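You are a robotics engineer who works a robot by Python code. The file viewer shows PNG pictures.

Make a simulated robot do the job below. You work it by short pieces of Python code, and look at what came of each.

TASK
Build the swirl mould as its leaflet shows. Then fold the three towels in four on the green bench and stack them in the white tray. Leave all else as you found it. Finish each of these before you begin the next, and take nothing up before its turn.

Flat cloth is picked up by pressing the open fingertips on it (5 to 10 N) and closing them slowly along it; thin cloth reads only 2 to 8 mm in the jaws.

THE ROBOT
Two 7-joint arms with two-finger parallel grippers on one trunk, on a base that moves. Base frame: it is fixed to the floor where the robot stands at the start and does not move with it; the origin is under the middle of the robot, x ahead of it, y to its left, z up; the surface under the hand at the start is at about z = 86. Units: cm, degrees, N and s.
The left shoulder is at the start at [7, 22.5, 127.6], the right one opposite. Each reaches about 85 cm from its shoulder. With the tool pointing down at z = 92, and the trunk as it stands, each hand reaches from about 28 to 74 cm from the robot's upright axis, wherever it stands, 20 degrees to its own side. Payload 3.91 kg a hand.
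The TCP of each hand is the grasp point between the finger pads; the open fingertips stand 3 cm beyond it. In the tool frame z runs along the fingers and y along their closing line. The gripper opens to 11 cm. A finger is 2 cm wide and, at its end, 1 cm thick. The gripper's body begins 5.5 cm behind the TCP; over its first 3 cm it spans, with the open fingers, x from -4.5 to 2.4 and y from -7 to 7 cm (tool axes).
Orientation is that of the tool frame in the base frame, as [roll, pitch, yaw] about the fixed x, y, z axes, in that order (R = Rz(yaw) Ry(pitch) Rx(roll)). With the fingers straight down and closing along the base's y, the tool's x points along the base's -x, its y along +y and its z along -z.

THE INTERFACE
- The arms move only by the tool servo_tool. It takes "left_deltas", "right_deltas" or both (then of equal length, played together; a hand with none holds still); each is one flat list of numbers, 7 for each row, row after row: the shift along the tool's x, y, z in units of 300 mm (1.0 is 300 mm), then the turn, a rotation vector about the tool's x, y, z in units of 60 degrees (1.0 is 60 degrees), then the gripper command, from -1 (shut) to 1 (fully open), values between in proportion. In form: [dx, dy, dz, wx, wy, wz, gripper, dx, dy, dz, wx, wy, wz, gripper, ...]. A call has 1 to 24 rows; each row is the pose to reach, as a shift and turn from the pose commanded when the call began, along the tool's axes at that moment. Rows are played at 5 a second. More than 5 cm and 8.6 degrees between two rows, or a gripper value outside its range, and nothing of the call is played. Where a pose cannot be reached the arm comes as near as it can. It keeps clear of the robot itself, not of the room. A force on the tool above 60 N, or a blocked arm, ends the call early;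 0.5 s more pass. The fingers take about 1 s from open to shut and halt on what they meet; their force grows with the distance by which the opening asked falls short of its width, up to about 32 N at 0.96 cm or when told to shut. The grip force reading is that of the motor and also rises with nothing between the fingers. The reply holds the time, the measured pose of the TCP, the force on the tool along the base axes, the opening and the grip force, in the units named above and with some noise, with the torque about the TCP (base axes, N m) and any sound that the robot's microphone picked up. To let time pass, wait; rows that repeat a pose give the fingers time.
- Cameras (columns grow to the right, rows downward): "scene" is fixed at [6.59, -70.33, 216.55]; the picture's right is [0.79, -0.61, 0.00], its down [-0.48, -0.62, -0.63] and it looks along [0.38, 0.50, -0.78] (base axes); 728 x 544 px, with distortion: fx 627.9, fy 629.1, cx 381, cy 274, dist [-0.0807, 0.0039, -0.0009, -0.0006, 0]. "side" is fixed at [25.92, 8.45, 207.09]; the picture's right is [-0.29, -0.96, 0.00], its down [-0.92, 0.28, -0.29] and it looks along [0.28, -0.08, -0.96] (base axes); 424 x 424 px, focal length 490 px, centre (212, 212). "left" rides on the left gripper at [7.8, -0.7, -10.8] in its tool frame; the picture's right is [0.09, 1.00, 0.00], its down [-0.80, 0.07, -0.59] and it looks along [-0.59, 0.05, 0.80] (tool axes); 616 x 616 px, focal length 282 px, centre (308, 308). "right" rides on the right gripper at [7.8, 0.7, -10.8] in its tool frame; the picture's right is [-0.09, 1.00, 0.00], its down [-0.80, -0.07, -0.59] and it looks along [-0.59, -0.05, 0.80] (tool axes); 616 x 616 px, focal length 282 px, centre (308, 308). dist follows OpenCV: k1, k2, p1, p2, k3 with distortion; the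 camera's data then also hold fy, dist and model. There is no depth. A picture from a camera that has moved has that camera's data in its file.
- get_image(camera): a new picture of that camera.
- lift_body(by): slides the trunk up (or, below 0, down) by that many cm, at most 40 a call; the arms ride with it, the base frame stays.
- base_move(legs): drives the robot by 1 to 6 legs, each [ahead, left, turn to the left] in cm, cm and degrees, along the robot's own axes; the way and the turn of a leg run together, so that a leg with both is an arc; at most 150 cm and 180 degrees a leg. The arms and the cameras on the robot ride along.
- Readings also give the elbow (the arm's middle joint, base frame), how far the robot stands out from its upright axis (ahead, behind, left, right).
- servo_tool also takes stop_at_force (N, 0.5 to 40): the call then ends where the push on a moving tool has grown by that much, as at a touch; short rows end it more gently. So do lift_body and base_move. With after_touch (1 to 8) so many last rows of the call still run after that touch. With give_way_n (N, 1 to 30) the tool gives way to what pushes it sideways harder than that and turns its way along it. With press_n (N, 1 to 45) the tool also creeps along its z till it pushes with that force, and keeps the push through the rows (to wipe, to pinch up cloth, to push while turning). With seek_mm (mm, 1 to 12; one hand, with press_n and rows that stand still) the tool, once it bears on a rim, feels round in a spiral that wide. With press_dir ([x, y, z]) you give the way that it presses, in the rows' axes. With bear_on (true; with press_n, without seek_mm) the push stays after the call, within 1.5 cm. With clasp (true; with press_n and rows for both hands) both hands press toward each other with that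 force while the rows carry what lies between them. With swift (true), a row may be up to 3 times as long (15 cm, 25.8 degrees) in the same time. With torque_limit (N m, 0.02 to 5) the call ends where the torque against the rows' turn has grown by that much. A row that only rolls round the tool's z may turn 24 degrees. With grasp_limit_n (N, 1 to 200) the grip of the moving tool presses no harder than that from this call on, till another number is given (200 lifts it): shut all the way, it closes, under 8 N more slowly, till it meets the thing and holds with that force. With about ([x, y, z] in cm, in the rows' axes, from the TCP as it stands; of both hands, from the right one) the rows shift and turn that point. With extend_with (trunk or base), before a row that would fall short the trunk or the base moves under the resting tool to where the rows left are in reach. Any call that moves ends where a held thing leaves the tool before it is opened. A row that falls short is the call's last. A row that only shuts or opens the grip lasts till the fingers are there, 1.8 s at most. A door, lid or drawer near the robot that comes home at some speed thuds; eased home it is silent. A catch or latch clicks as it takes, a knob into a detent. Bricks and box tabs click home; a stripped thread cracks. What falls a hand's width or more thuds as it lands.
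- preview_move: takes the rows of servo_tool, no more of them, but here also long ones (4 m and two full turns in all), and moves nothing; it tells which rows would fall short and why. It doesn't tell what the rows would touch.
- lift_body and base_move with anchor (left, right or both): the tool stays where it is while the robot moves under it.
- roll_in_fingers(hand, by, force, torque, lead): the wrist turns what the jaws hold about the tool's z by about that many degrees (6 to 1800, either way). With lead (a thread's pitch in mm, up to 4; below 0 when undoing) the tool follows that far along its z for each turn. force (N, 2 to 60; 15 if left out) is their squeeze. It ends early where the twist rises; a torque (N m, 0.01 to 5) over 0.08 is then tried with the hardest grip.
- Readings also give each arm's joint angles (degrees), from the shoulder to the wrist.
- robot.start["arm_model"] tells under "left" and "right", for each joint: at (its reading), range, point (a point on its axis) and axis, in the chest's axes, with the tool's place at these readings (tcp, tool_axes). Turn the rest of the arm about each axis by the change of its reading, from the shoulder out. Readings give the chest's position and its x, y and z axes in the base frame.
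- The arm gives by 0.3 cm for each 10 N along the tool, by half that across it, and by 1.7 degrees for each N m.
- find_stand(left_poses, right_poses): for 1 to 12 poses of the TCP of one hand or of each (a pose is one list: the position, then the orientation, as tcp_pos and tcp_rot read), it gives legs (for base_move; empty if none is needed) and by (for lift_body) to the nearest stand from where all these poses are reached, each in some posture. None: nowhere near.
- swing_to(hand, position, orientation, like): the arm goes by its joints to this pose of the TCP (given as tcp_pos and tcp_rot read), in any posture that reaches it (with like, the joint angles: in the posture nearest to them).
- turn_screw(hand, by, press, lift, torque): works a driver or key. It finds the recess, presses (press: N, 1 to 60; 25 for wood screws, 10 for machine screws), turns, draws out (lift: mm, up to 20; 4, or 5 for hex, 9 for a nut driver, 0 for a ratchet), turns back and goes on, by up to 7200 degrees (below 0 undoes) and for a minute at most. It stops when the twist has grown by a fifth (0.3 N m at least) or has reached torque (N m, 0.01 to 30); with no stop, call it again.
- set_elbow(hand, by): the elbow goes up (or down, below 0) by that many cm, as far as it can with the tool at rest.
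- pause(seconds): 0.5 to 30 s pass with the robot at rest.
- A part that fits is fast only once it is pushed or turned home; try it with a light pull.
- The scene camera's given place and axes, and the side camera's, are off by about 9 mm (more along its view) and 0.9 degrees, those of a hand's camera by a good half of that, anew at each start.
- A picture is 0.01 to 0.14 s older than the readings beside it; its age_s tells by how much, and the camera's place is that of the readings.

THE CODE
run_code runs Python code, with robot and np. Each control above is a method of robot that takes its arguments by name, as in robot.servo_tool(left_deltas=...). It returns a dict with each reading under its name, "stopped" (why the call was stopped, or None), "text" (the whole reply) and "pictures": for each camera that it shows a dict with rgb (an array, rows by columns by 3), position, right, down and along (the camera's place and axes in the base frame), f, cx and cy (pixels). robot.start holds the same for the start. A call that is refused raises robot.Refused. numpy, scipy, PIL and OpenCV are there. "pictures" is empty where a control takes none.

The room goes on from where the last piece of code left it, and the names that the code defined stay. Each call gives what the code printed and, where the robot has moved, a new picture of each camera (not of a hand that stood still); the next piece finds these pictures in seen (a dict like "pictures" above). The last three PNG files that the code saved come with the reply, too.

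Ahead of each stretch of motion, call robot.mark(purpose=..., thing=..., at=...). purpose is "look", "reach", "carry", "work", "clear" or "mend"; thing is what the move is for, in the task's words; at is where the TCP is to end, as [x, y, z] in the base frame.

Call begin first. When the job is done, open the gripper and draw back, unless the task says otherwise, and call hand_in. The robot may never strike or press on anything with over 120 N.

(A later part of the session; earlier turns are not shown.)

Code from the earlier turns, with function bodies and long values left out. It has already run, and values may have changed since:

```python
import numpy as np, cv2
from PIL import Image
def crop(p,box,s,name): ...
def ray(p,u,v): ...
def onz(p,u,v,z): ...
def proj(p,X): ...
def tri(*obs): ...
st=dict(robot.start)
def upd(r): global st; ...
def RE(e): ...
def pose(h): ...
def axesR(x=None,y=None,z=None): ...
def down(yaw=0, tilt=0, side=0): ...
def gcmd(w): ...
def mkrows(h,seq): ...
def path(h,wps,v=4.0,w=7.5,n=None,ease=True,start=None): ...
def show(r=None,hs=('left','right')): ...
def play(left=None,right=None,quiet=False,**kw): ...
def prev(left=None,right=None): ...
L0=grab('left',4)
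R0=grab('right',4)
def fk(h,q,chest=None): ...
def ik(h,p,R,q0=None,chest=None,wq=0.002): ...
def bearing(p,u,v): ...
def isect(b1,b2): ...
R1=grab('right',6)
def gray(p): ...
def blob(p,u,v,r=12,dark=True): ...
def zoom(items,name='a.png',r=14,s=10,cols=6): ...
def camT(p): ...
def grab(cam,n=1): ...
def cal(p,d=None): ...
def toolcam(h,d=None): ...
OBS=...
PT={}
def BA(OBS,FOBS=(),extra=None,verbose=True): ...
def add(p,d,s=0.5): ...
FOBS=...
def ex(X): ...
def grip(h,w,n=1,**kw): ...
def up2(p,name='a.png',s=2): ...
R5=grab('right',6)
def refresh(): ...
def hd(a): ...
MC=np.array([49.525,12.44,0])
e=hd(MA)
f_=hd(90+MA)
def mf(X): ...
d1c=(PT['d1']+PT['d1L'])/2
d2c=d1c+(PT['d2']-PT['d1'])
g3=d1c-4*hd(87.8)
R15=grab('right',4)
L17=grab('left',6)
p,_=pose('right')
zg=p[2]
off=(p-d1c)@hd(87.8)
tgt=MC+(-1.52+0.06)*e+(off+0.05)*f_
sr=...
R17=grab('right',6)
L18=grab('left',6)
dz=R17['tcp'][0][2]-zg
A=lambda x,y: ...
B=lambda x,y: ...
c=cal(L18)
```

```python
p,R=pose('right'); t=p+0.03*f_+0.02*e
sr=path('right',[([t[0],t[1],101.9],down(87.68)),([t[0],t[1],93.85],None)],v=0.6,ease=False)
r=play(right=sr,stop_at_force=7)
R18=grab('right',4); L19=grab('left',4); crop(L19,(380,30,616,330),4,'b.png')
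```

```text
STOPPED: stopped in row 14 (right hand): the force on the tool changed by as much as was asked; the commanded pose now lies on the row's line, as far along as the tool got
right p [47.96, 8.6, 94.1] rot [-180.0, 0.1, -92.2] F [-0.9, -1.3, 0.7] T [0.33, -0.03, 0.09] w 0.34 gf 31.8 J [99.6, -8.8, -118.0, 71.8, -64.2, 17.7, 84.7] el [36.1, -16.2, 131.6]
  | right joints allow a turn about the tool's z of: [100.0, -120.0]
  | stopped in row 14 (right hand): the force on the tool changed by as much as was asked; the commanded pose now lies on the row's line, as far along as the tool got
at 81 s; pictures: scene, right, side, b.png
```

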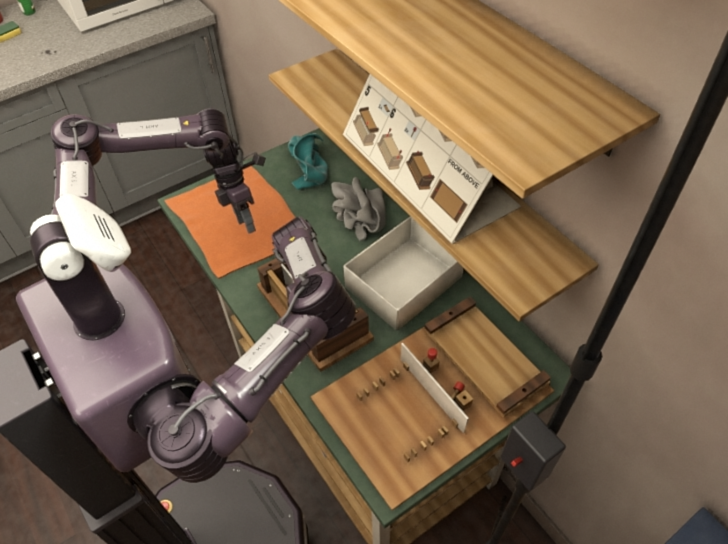

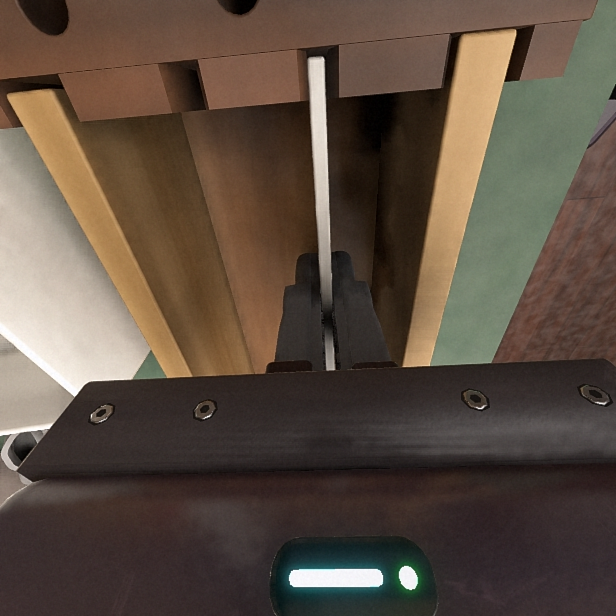

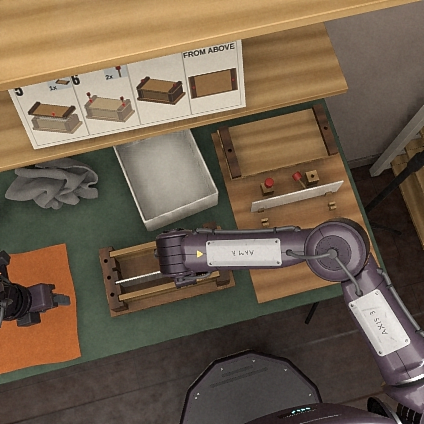

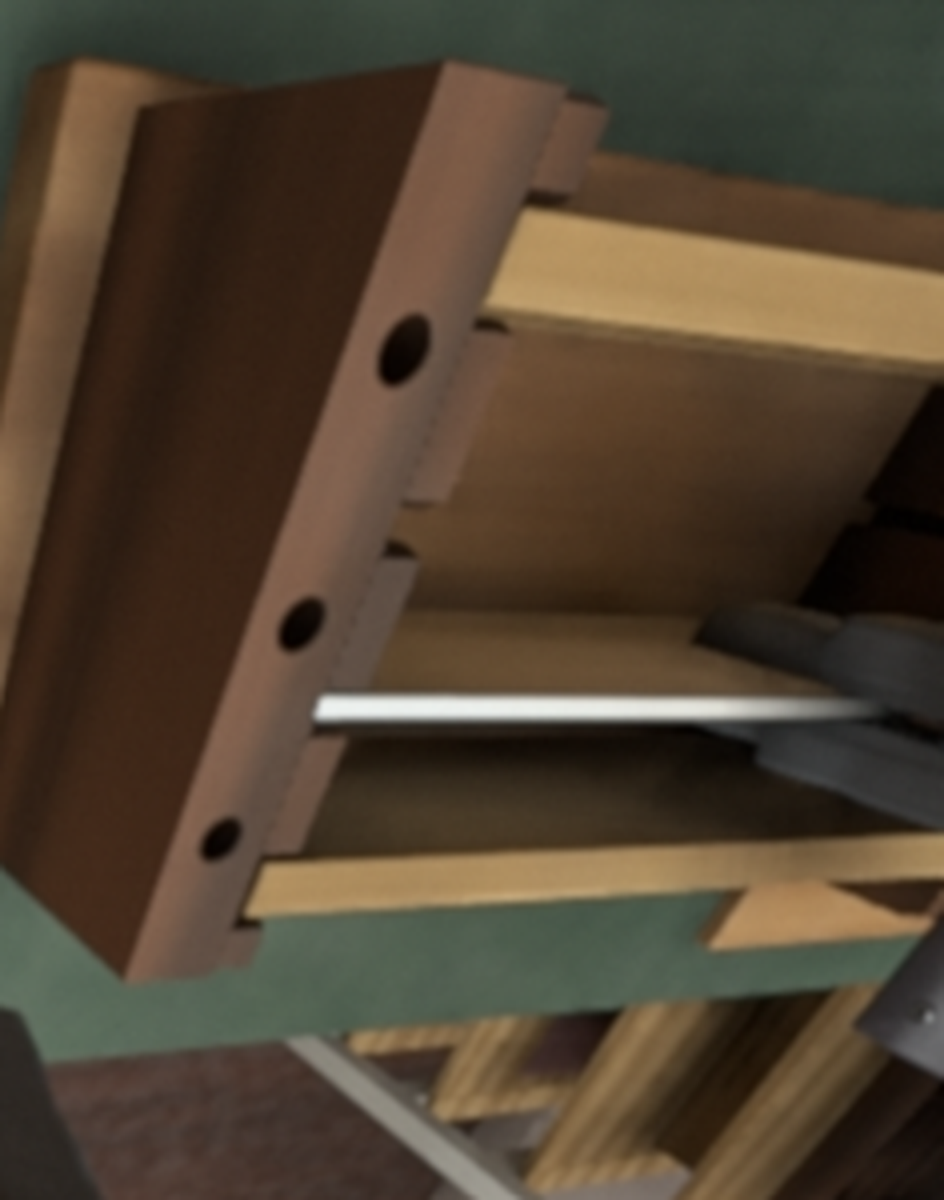

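```python
robot.mark(purpose='clear',thing='first divider of the mould',at=[48,8.6,100])
r=grip('right',1.5)
p,_=pose('right'); g4=d2c-4*hd(87.8)
robot.mark(purpose='reach',thing='second divider of the mould',at=[g4[0],g4[1],93.0])
sr=path('right',[([p[0],p[1],98.5],None),([p[0]+0.7,p[1]-3,101],None),([g4[0]-0.7,g4[1]+4,101],down(87.8),1.9),([g4[0],g4[1],97.7],None),([g4[0],g4[1],93.0],None)])
print(len(sr)); prev(right=sr)
r=play(right=sr)
R19=grab('right',4); up2(R19)
c=cal(R19)
```

```text
right p [47.88, 8.62, 94.01] rot [-180.0, 0.0, -92.2] F [-1.5, -1.3, 1.2] T [0.27, -0.18, 0.13] w 1.54 gf 0.1 J [99.4, -8.9, -118.1, 71.8, -64.2, 17.6, 84.7] el [36.1, -16.1, 131.5]
  | left_mean force: [-0.45, 0.25, 1.98]
  | right_mean force: [-1.08, -1.41, 1.45]
  | right joints allow a turn about the tool's z of: [100.0, -120.0]
14
every row is in reach
right p [57.56, -27.72, 93.09] rot [-179.8, -0.1, -92.5] F [0.4, -0.5, 1.0] T [0.16, 0.03, 0.11] w 1.82 gf 0.0 J [99.4, 35.1, -123.6, 72.6, -64.7, 15.2, 41.3] el [32.3, -38.4, 130.7]
  | right joints allow a turn about the tool's z of: [140.0, -220.0]
at 85 s; pictures: scene, right, side, a.png
```

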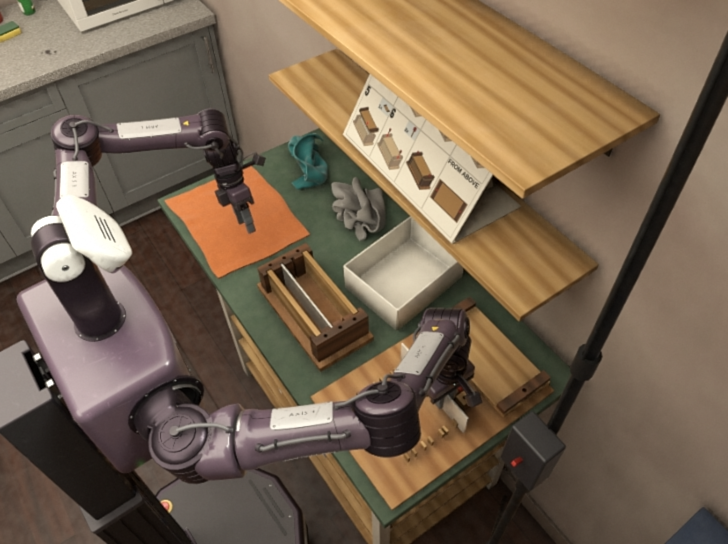

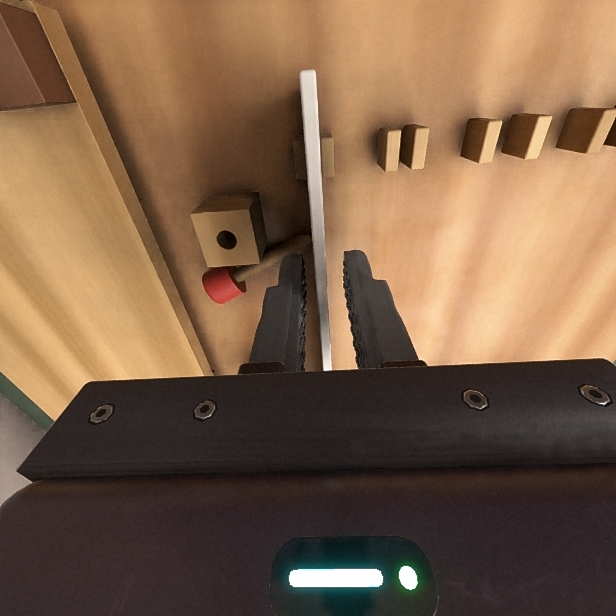

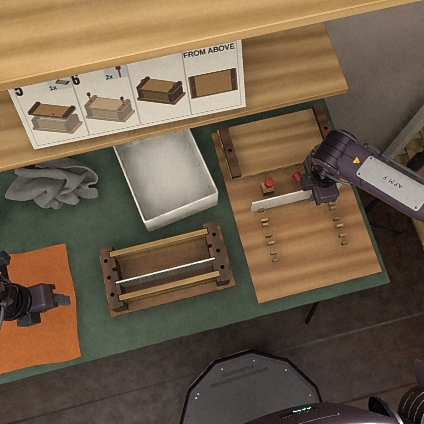

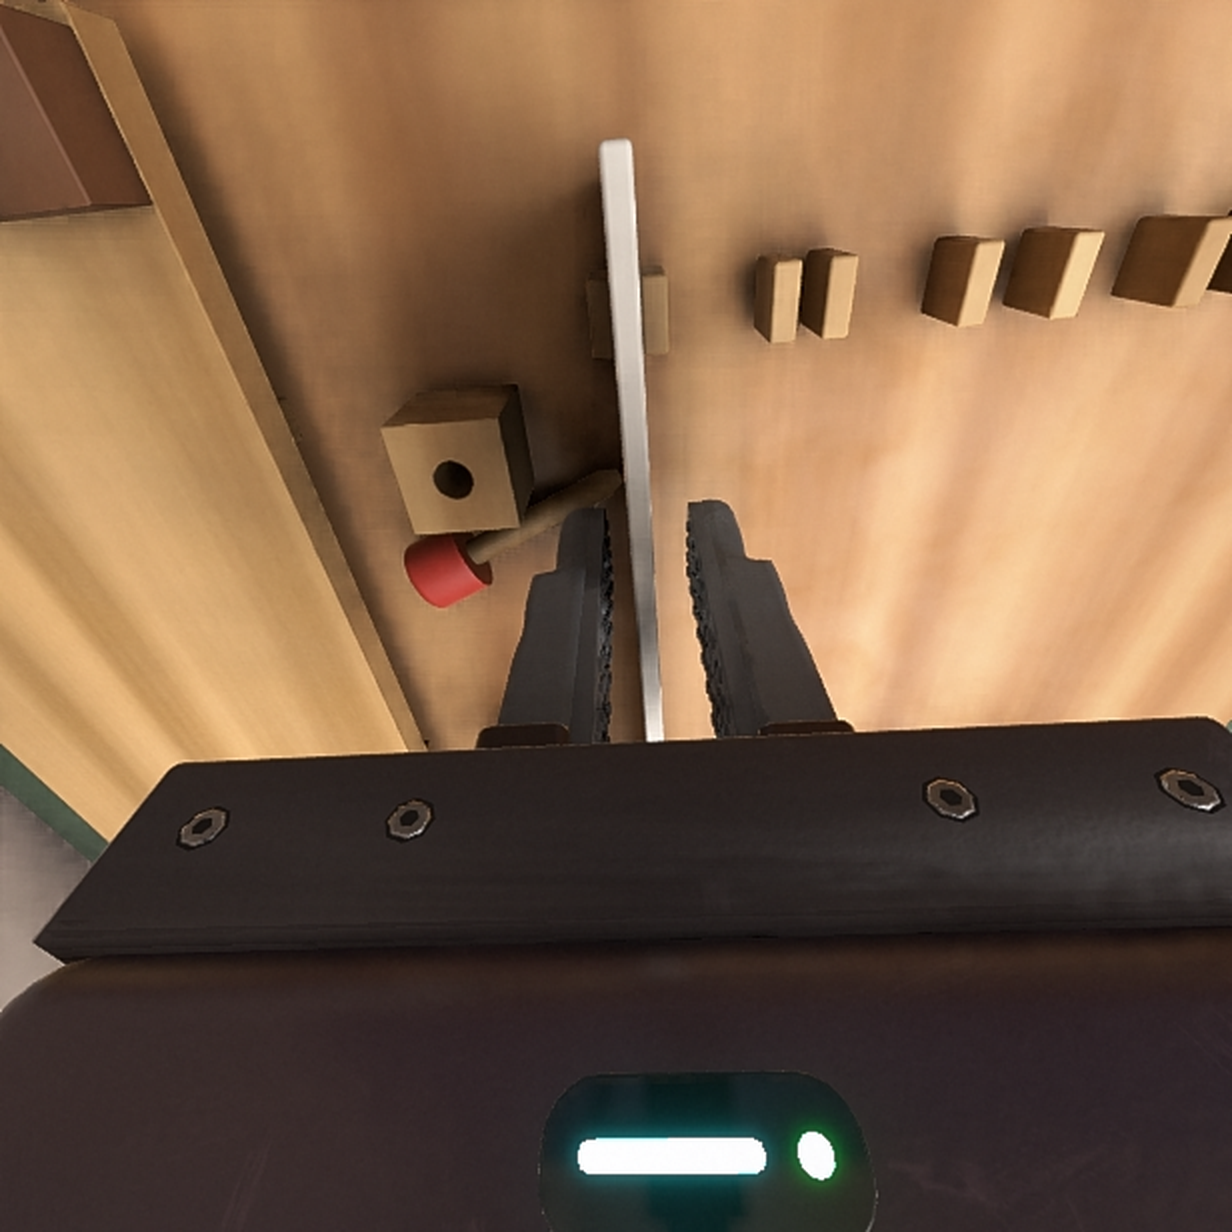

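```python
c=cal(R19); a=onz(c,308,70,93.9); b=onz(c,327,369,93.9); print(a,b,np.degrees(np.arctan2(*(b-a)[1::-1])))
p,R=pose('right'); t=a+(b-a)*((p[1]-a[1])/(b-a)[1]); print(t)
r=play(right=[(np.array([t[0],p[1],p[2]]),down(87.75),1.5),(np.array([t[0],p[1],p[2]]),down(87.75),0)])
assert 0.15<st['right_gripper_width']<0.7
R20=grab('right',4); p,_=pose('right'); zg=p[2]
off=(p-d2c)@hd(87.8); tgt=MC+(1.55+0.08)*e+(off+0.08)*f_; print(off,tgt)
robot.mark(purpose='carry',thing='second divider of the mould',at=[tgt[0],tgt[1],94.3])
sr=path('right',[([p[0],p[1],98.3],None),([p[0]-0.5,p[1]+3.5,104.0],down(87.6)),([tgt[0]+0.5,tgt[1]-5,104.4],None),([tgt[0],tgt[1],102.5],None)])
print(len(sr)); prev(right=sr)
r=play(right=sr)
R21=grab('right',6); L20=grab('left',6); crop(R21,(170,0,540,200),4,'a.png'); crop(L20,(420,80,616,280),6,'b.png')
```

```text
[ 57.36 -35.23  93.9 ] [ 57.79 -24.8   93.9 ] 87.6341412191508
[ 57.67 -27.72  93.9 ]
right p [57.7, -27.65, 93.13] rot [-179.8, -0.1, -92.0] F [-0.9, -0.6, 0.6] T [0.06, -0.19, -0.02] w 0.34 gf 32.0 J [99.4, 34.7, -123.7, 72.2, -64.7, 15.4, 40.8] el [32.4, -38.2, 130.7]
  | right joints allow a turn about the tool's z of: [140.0, -220.0]
-4.073325808907367 [51.    8.39  0.  ]
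13
every row is in reach
right p [51.18, 8.37, 102.61] rot [179.7, 0.3, -92.6] F [-0.9, -0.8, -0.1] T [0.16, -0.11, -0.1] w 0.34 gf 31.9 J [108.3, -9.1, -115.5, 66.8, -70.1, 27.7, 79.4] el [35.1, -16.0, 136.0]
  | right joints allow a turn about the tool's z of: [100.0, -130.0]
at 89 s; pictures: scene, right, side, a.png, b.png
```

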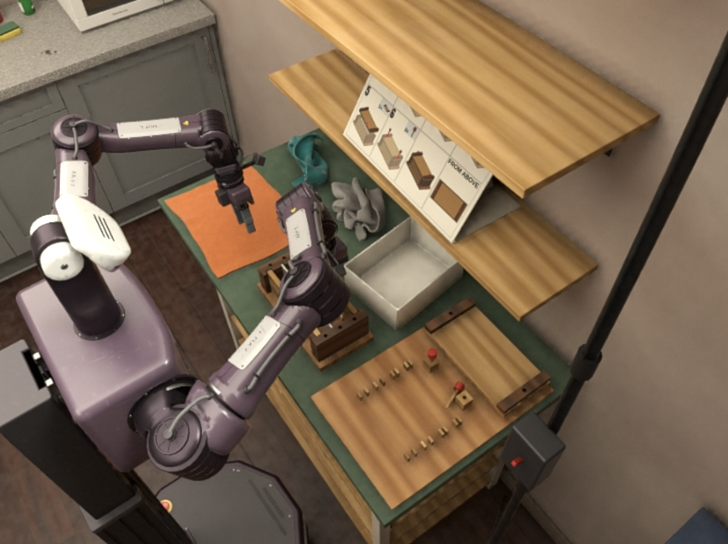

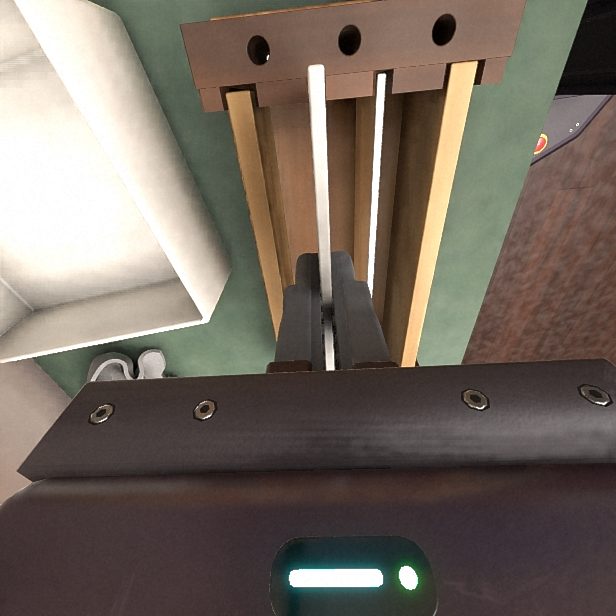

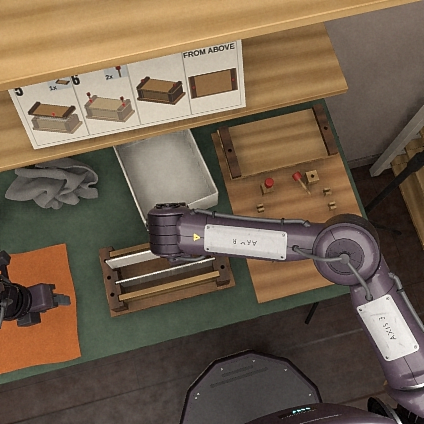

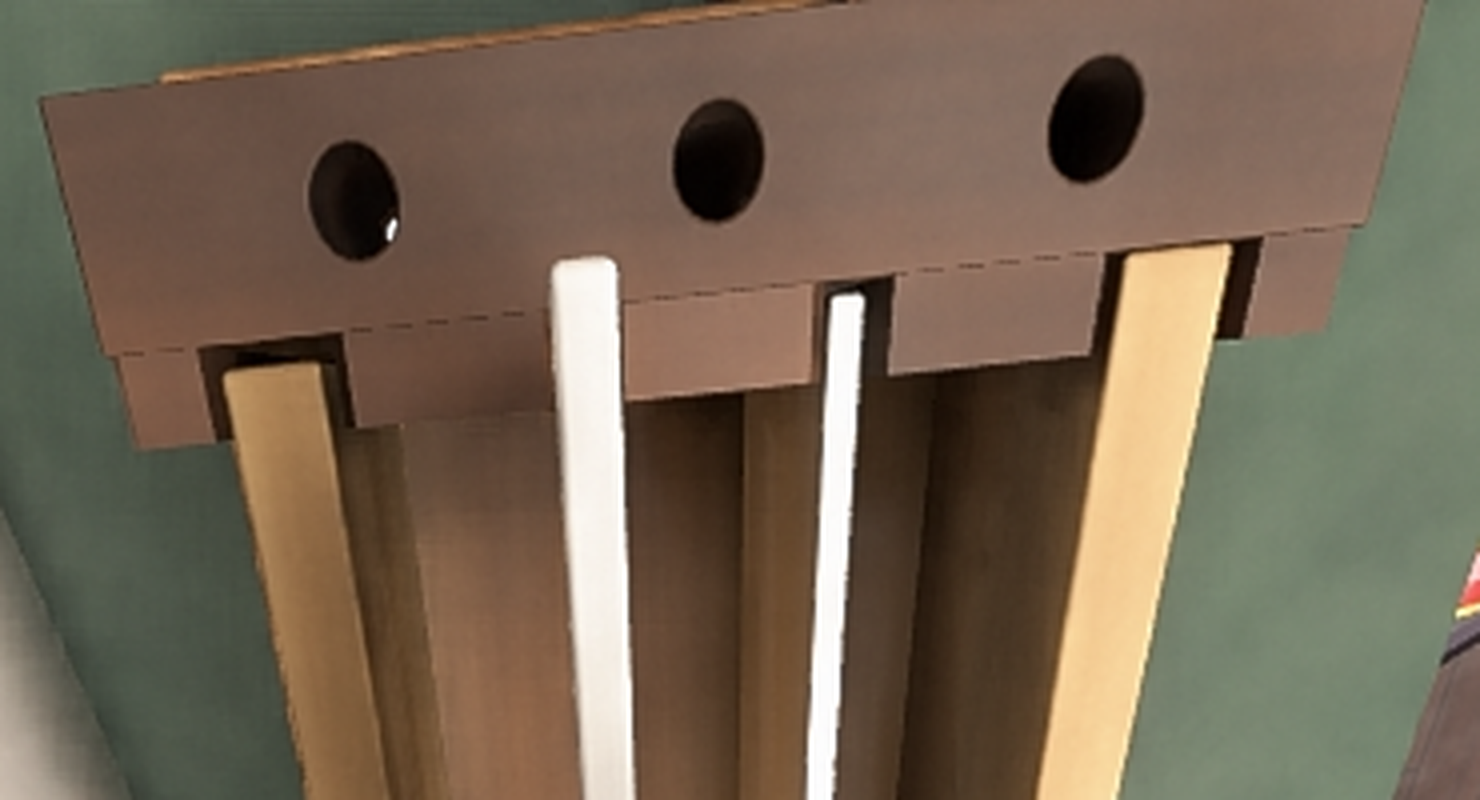

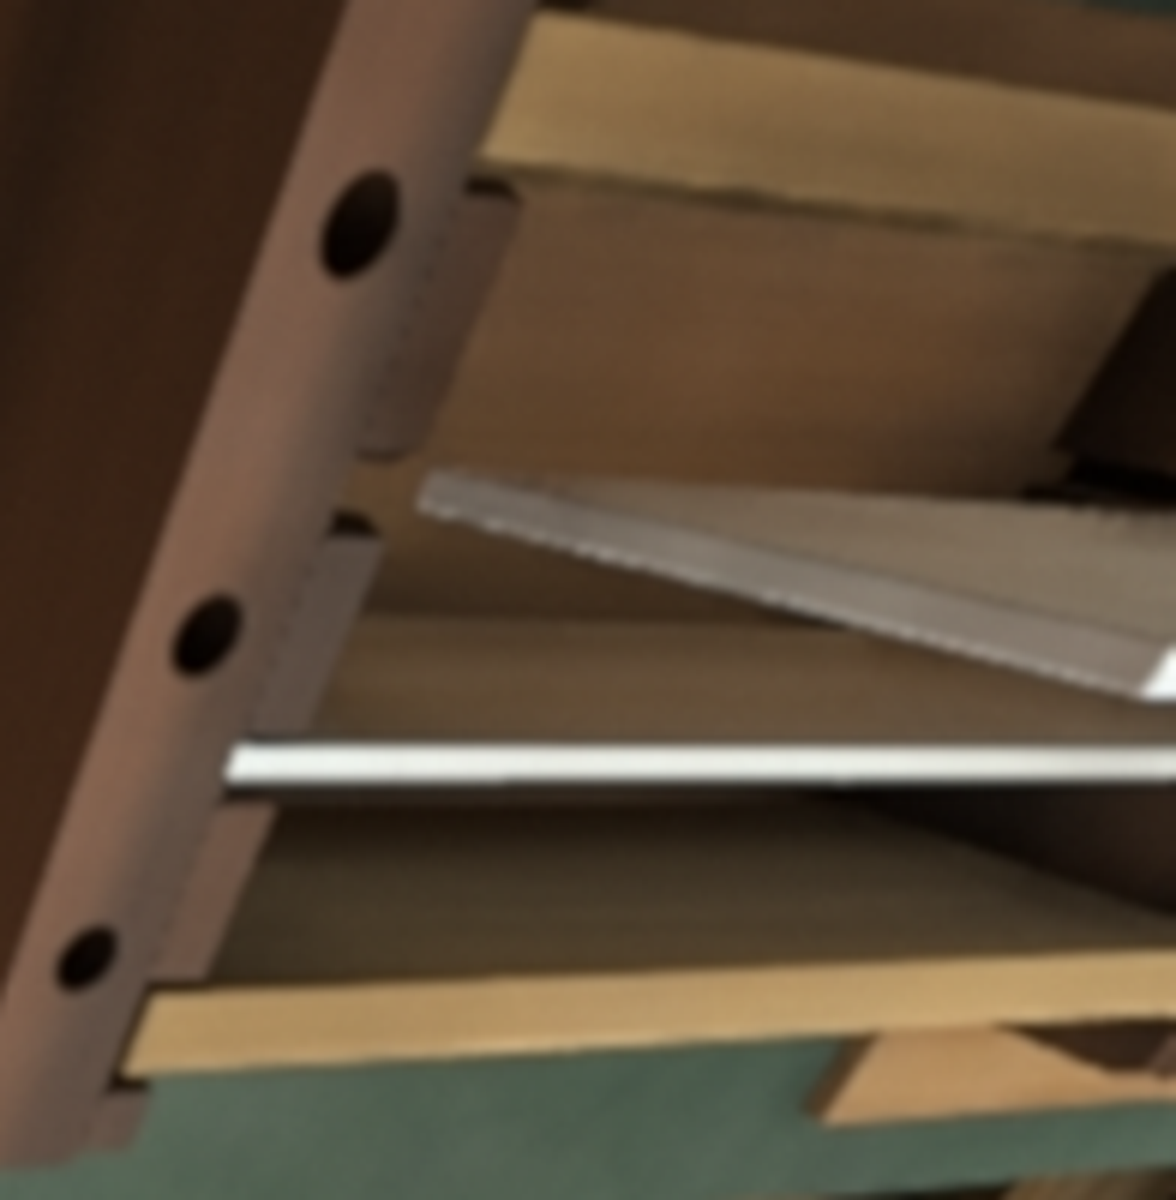

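```python
c=cal(R21); dz=R21['tcp'][0][2]-zg
A=lambda x,y:(170+x/4,y/4); B=lambda x,y:(420+x/6,80+y/6)
for uv in (A(718,160),A(1096,119)):
    b=blob(R21,*uv,20); print('hole',mf(onz(c,b[0],b[1],95.35)))
for uv in (A(343,332),A(500,316),A(813,284),A(895,275)): print('wall',mf(onz(c,*uv,95.35)))
for uv in (A(584,258),(329.5,369)): print('div',mf(onz(c,*uv,93.9+dz)))
c=cal(L20)
for uv in (B(433,468),B(415,512)): print('left end bottom',mf(onz(c,*uv,86.7+dz-0.08)))
for uv in (B(1165,648),B(1140,698)): print('left end top',mf(onz(c,*uv,93.9+dz-0.08)))
for uv in (B(357,450),B(326,533),B(207,635),B(360,224)): print('left wall',mf(onz(c,*uv,95.4)))
print(R21['tcp'][1].as_matrix()[:,2],R20['tcp'][1].as_matrix()[:,2])
```

```text
hole [  0.02 -12.84  95.35]
hole [ -3.97 -12.82  95.35]
wall [  4.35 -11.76  95.35]
wall [  2.52 -11.75  95.35]
wall [ -1.05 -11.73  95.35]
wall [ -1.97 -11.73  95.35]
div [  1.72 -11.61 103.38]
div [  1.82  -1.03 103.38]
left end bottom [ 2.06 11.47 96.1 ]
left end bottom [ 1.62 11.46 96.1 ]
left end top [  2.07  11.36 103.3 ]
left end top [  1.71  11.25 103.3 ]
left wall [ 2.1  11.89 95.4 ]
left wall [ 1.26 11.86 95.4 ]
left wall [ 0.13 12.97 95.4 ]
left wall [ 4.11 12.99 95.4 ]
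[-0.    0.01 -1.  ] [ 0. -0. -1.]
at 89 s; pictures: none, as the robot has not moved
```

```python
p,R=pose('right'); t=p+0.03*f_-0.2*e
sr=path('right',[([t[0],t[1],102.3],down(87.55)),([t[0],t[1],94.05],None)],v=0.6,ease=False)
sr=[(np.array([t[0],t[1],102.4]),down(87.55),0)]+sr
r=play(right=sr,stop_at_force=7)
R22=grab('right',4); L21=grab('left',4); crop(L21,(380,30,616,330),4,'b.png')
```

```text
STOPPED: stopped in row 16 (right hand): the force on the tool changed by as much as was asked; the commanded pose now lies on the row's line, as far along as the tool got
right p [51.0, 8.4, 94.32] rot [180.0, -0.1, -92.5] F [0.0, -0.5, 0.5] T [0.01, 0.07, 0.14] w 0.34 gf 31.9 J [98.6, -11.2, -119.6, 63.2, -65.0, 21.0, 79.4] el [35.9, -15.0, 131.0]
  | right joints allow a turn about the tool's z of: [100.0, -110.0]
  | stopped in row 16 (right hand): the force on the tool changed by as much as was asked; the commanded pose now lies on the row's line, as far along as the tool got
at 94 s; pictures: scene, right, side, b.png
```

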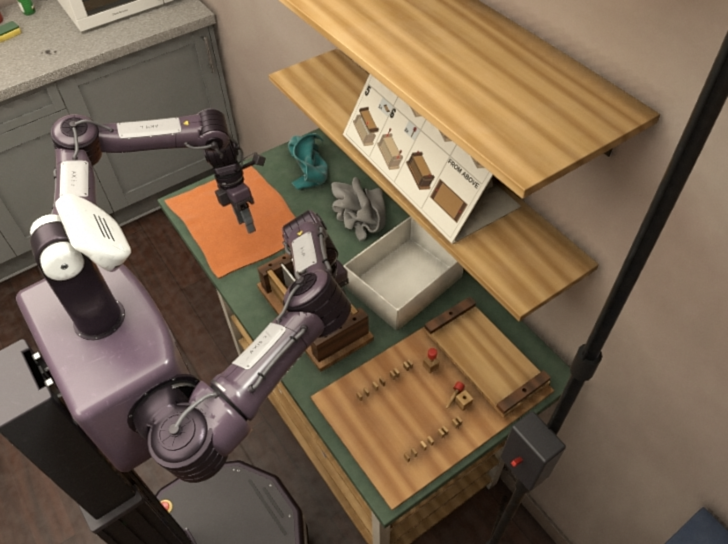

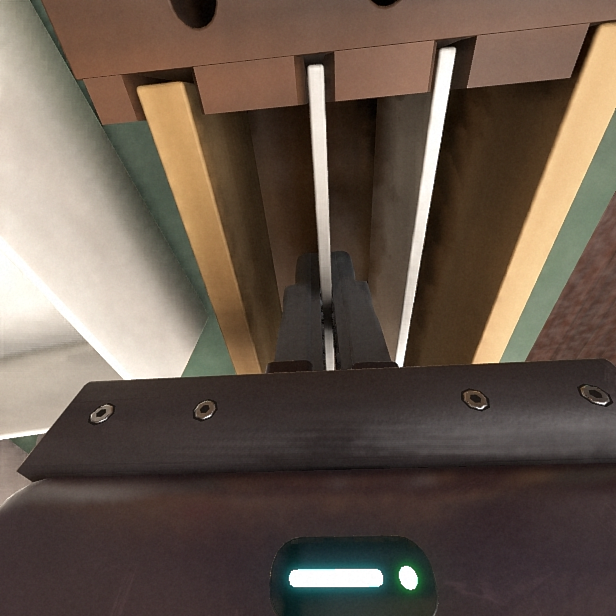

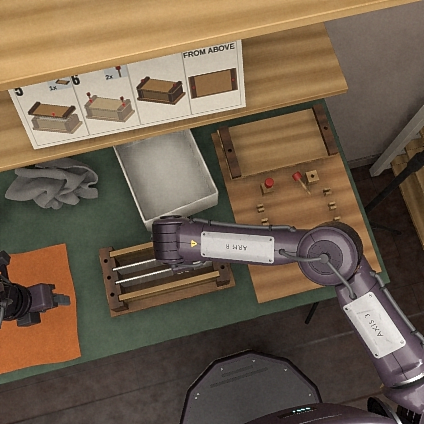

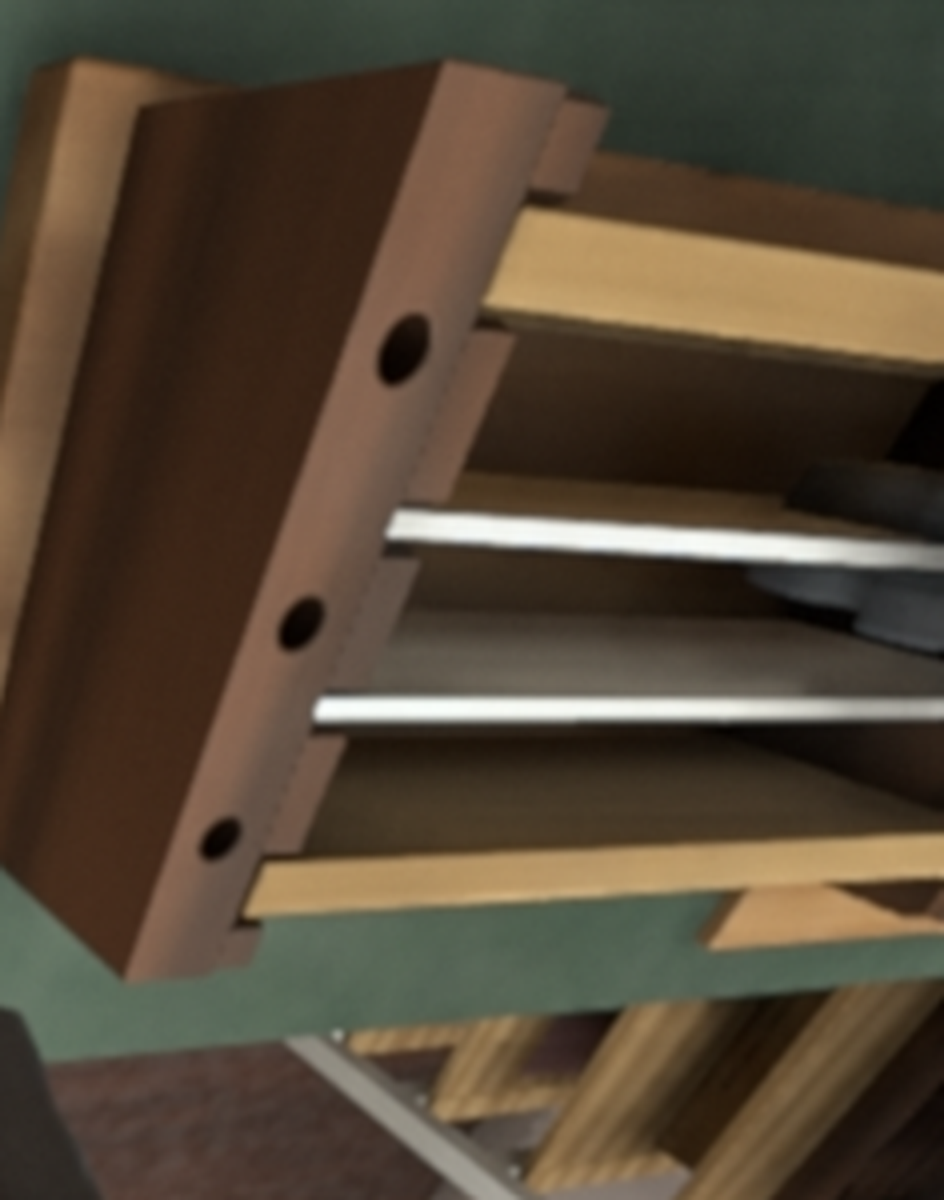

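```python
D8=grab('side',10); S8=grab('scene',10)
crop(D8,(200,90,350,210),9,'a.png'); crop(S8,(410,285,570,425),8,'b.png')
w=Image.new('RGB',(1500,1000))
w.paste(Image.fromarray(R5['rgb']).crop((0,140,100,240)).resize((500,500),Image.LANCZOS),(0,0))
w.paste(Image.fromarray(R19['rgb']).crop((0,0,125,125)).resize((500,500),Image.LANCZOS),(500,0))
w.paste(Image.fromarray(R1['rgb']).crop((0,320,125,445)).resize((500,500),Image.LANCZOS),(1000,0))
w.paste(Image.fromarray(R15['rgb']).crop((0,100,125,225)).resize((500,500),Image.LANCZOS),(0,500))
w.paste(Image.fromarray(R0['rgb']).crop((260,290,385,415)).resize((500,500),Image.LANCZOS),(500,500))
w.paste(Image.fromarray(L0['rgb']).crop((0,240,125,365)).resize((500,500),Image.LANCZOS),(1000,500))
w.save('c.png')
```

```text
at 94 s; pictures: a.png, b.png, c.png
```

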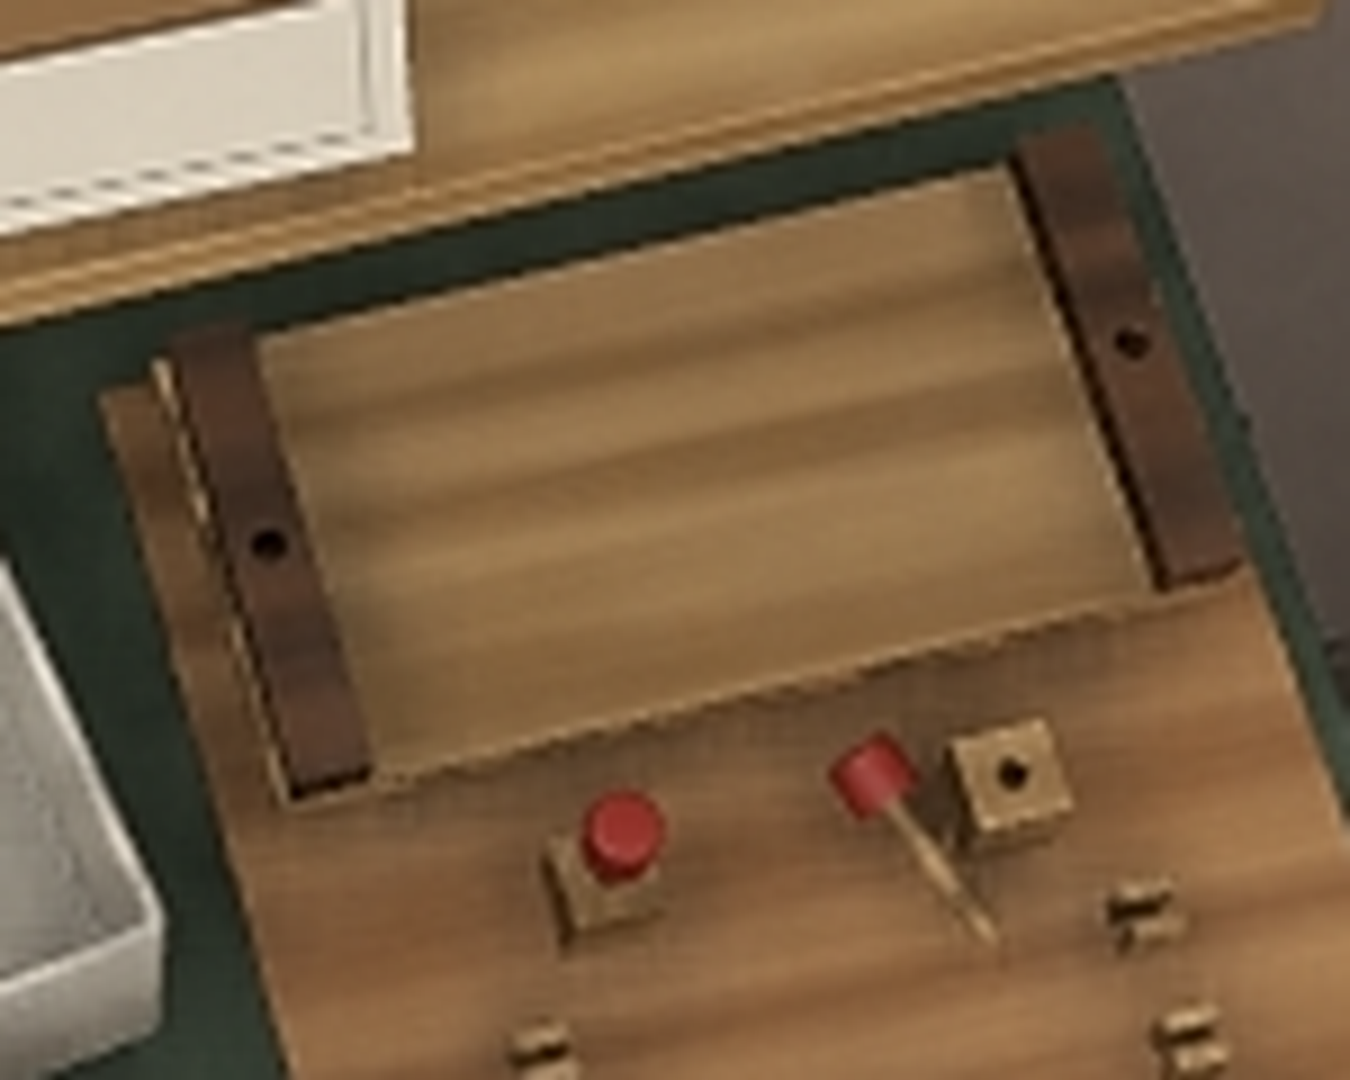

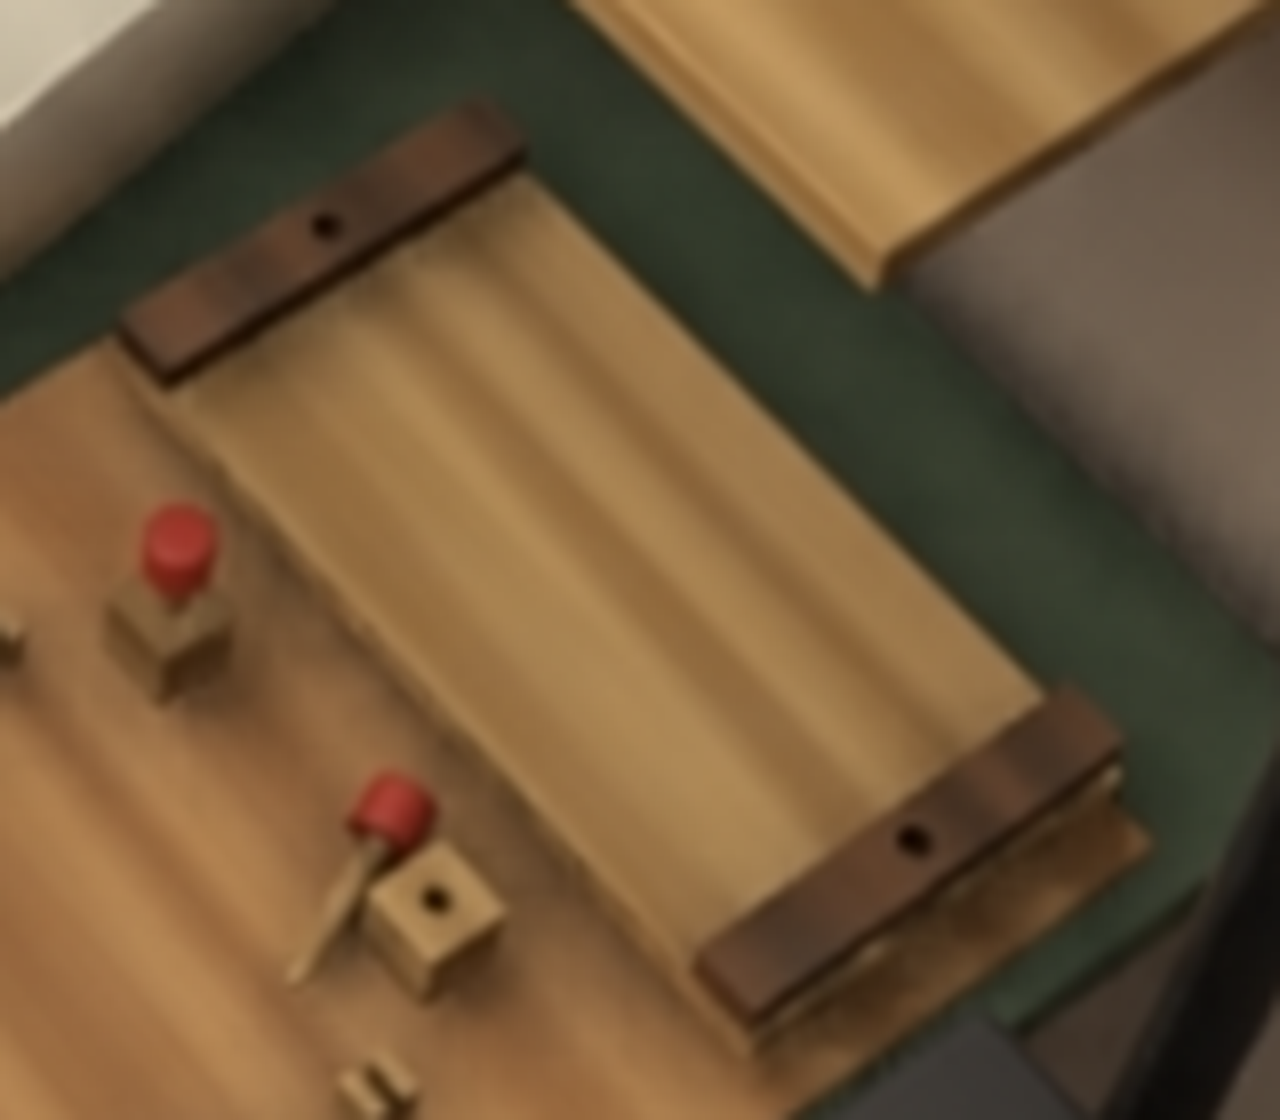

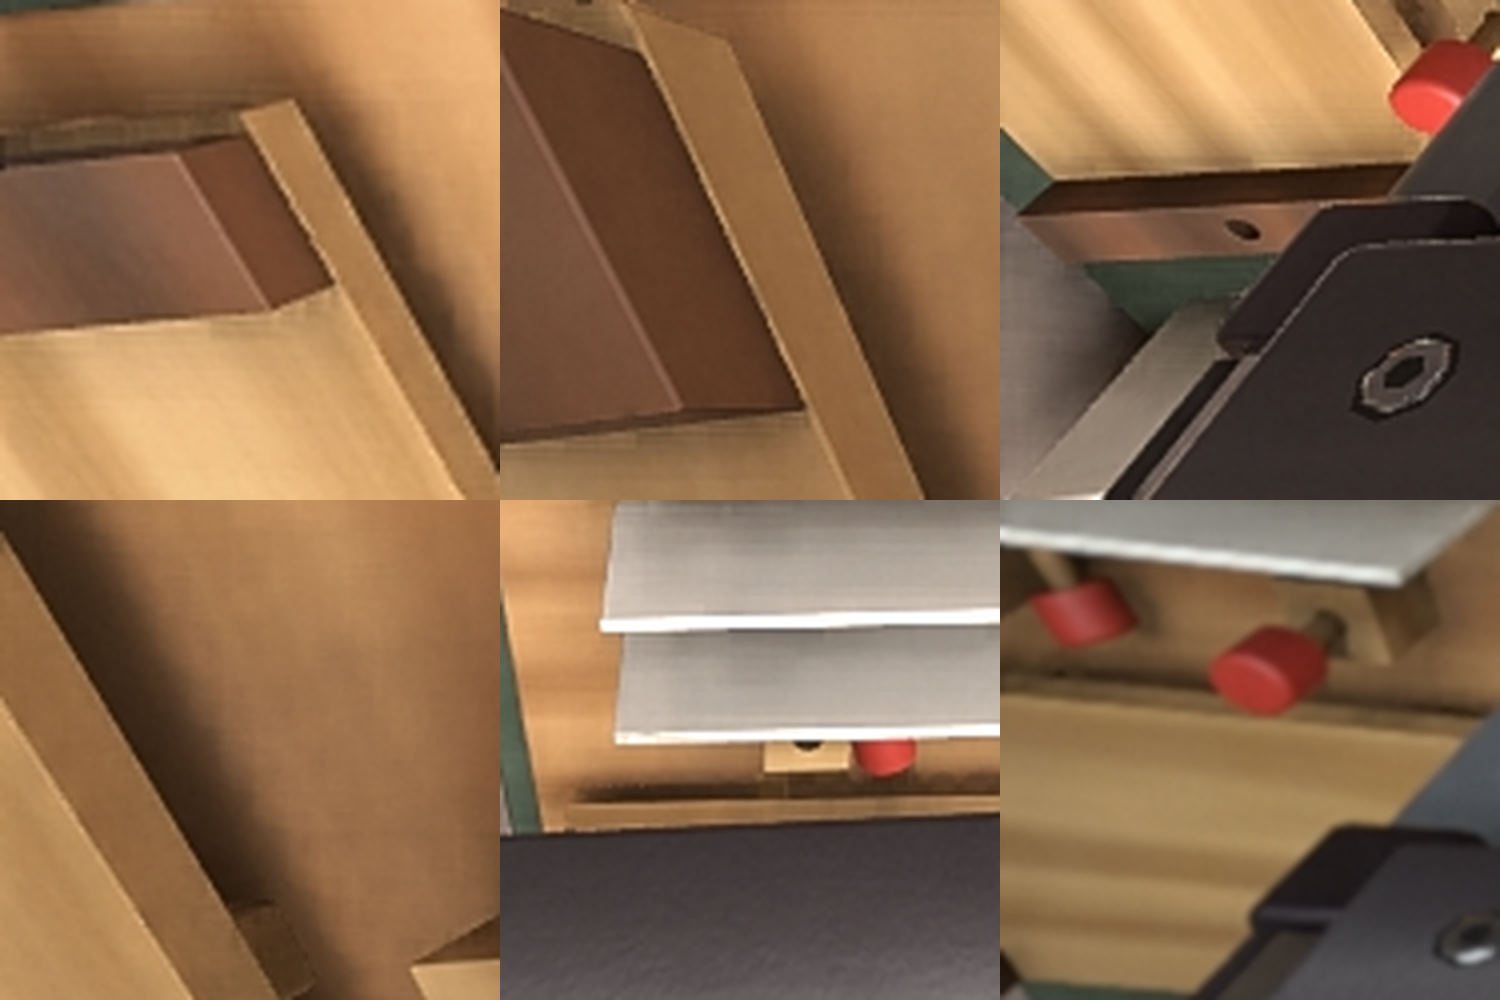

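```python
A=lambda x,y:(200+x/9,90+y/9); B=lambda x,y:(410+x/8,285+y/8)
add(R5,dict(btRin=(270/5,140+310/5),btRout=(177/5,140+153/5),bbRin=(335/5,140+286/5),ltR=(240/5,140+113/5),lbR=(293/5,140+100/5),blk=(144,255.7)),0.6)
add(R19,dict(btRin=(181/4,408/4),bbRin=(306/4,408/4),ltR=(117/4,0.3),lbR=(228/4,42/4),blk=(226.7,239.7)),0.8)
add(R15,dict(blk=(144,242.3)),0.6)
add(R1,dict(lhL=(243/4,320+229/4),btLfar=(20/4,320+215/4),blk=(66.5,228.5)),0.6)
add(D8,dict(lhL=A(269,544),lhR=A(1131,343),blk=A(1014,774),pegtop=A(626,828),lyhead=A(874,777),lytip=A(995,942),btRin=A(1168,579),btRout=A(1243,563)),0.4)
add(S8,dict(lhL=B(327,226),lhR=B(913,840),blk=B(435,900),pegtop=B(180,537),lyhead=B(393,810),lytip=B(294,982),btLfar=B(527,143),btRin=B(694,957),btRout=B(748,1012)),0.4)
add(R19,dict(lyhead=(224,285),lytip=(309.5,241)),1.5); add(R15,dict(lyhead=(158,287)),1.5); add(R5,dict(lyhead=(152.5,278.5),pegtop=(174.5,367)),1.0)
add(L0,dict(pegtop=(253/4,240+178/4),lyhead=(85/4,240+112/4)),1.0)
s=BA(OBS,FOBS,ex,verbose=False)
for k in ('btRin','btRout','bbRin','ltR','lbR','lhL','lhR','btLfar','blk','pegtop','lyhead','lytip','pNR','pFL','bench','board'): print(k,PT[k])
print(np.linalg.norm(PT['lhL']-PT['lhR']))
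print('shelf corner',tri((cal(S8),*B(880,258)),(cal(D8),*A(1322,8))),tri((cal(S8),*B(872,292)),(cal(D8),*A(1315,25))))
```

```text
left [ 0.26  0.38 -0.36 -0.24  0.41  0.13] sd [0.06 0.06 0.08 0.13 0.13 0.1 ]
right [-0.74 -0.05  1.61 -0.06 -0.11 -0.77] sd [0.03 0.04 0.06 0.09 0.07 0.08]
scene [ 0.09 -0.14 -0.14 -0.21  0.12  0.04] sd [0.36 0.4  0.24 0.15 0.14 0.12]
side [-0.26  0.15 -0.09 -0.03  0.31 -0.31] sd [0.46 0.41 0.22 0.2  0.22 0.11]
rms 0.46691553303735517 finger res [ 0.29  0.42  0.45  0.48 -0.6   0.41 -0.83  0.16  0.34  0.21  0.33  0.73
 -0.75  0.31  1.26  0.09  1.51  0.16 -0.02 -0.01  0.04 -0.21]
btRin [ 66.11 -35.73  91.1 ]
btRout [ 65.98 -38.04  91.12]
bbRin [ 66.03 -35.71  89.7 ]
ltR [ 66.02 -38.35  89.57]
lbR [ 66.05 -38.35  88.33]
lhL [ 74.31 -11.23  91.05]
lhR [ 73.24 -37.17  91.34]
btLfar [ 81.39 -12.59  90.94]
blk [ 62.04 -29.8   89.74]
pegtop [ 62.54 -17.81  93.17]
lyhead [ 63.55 -26.48  88.3 ]
lytip [ 58.2  -28.34  87.35]
pNR [44.99 -0.33 90.98]
pFL [53.99 25.22 90.98]
bench [ 31.2  -40.08  85.36]
board [ 34.29 -38.68  86.51]
25.958481873376794
shelf corner (array([ 68.65, -33.24, 119.3 ]), [0.18, 0.18]) (array([ 68.66, -33.39, 118.21]), [0.04, 0.04])
at 94 s; pictures: none, as the robot has not moved
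```

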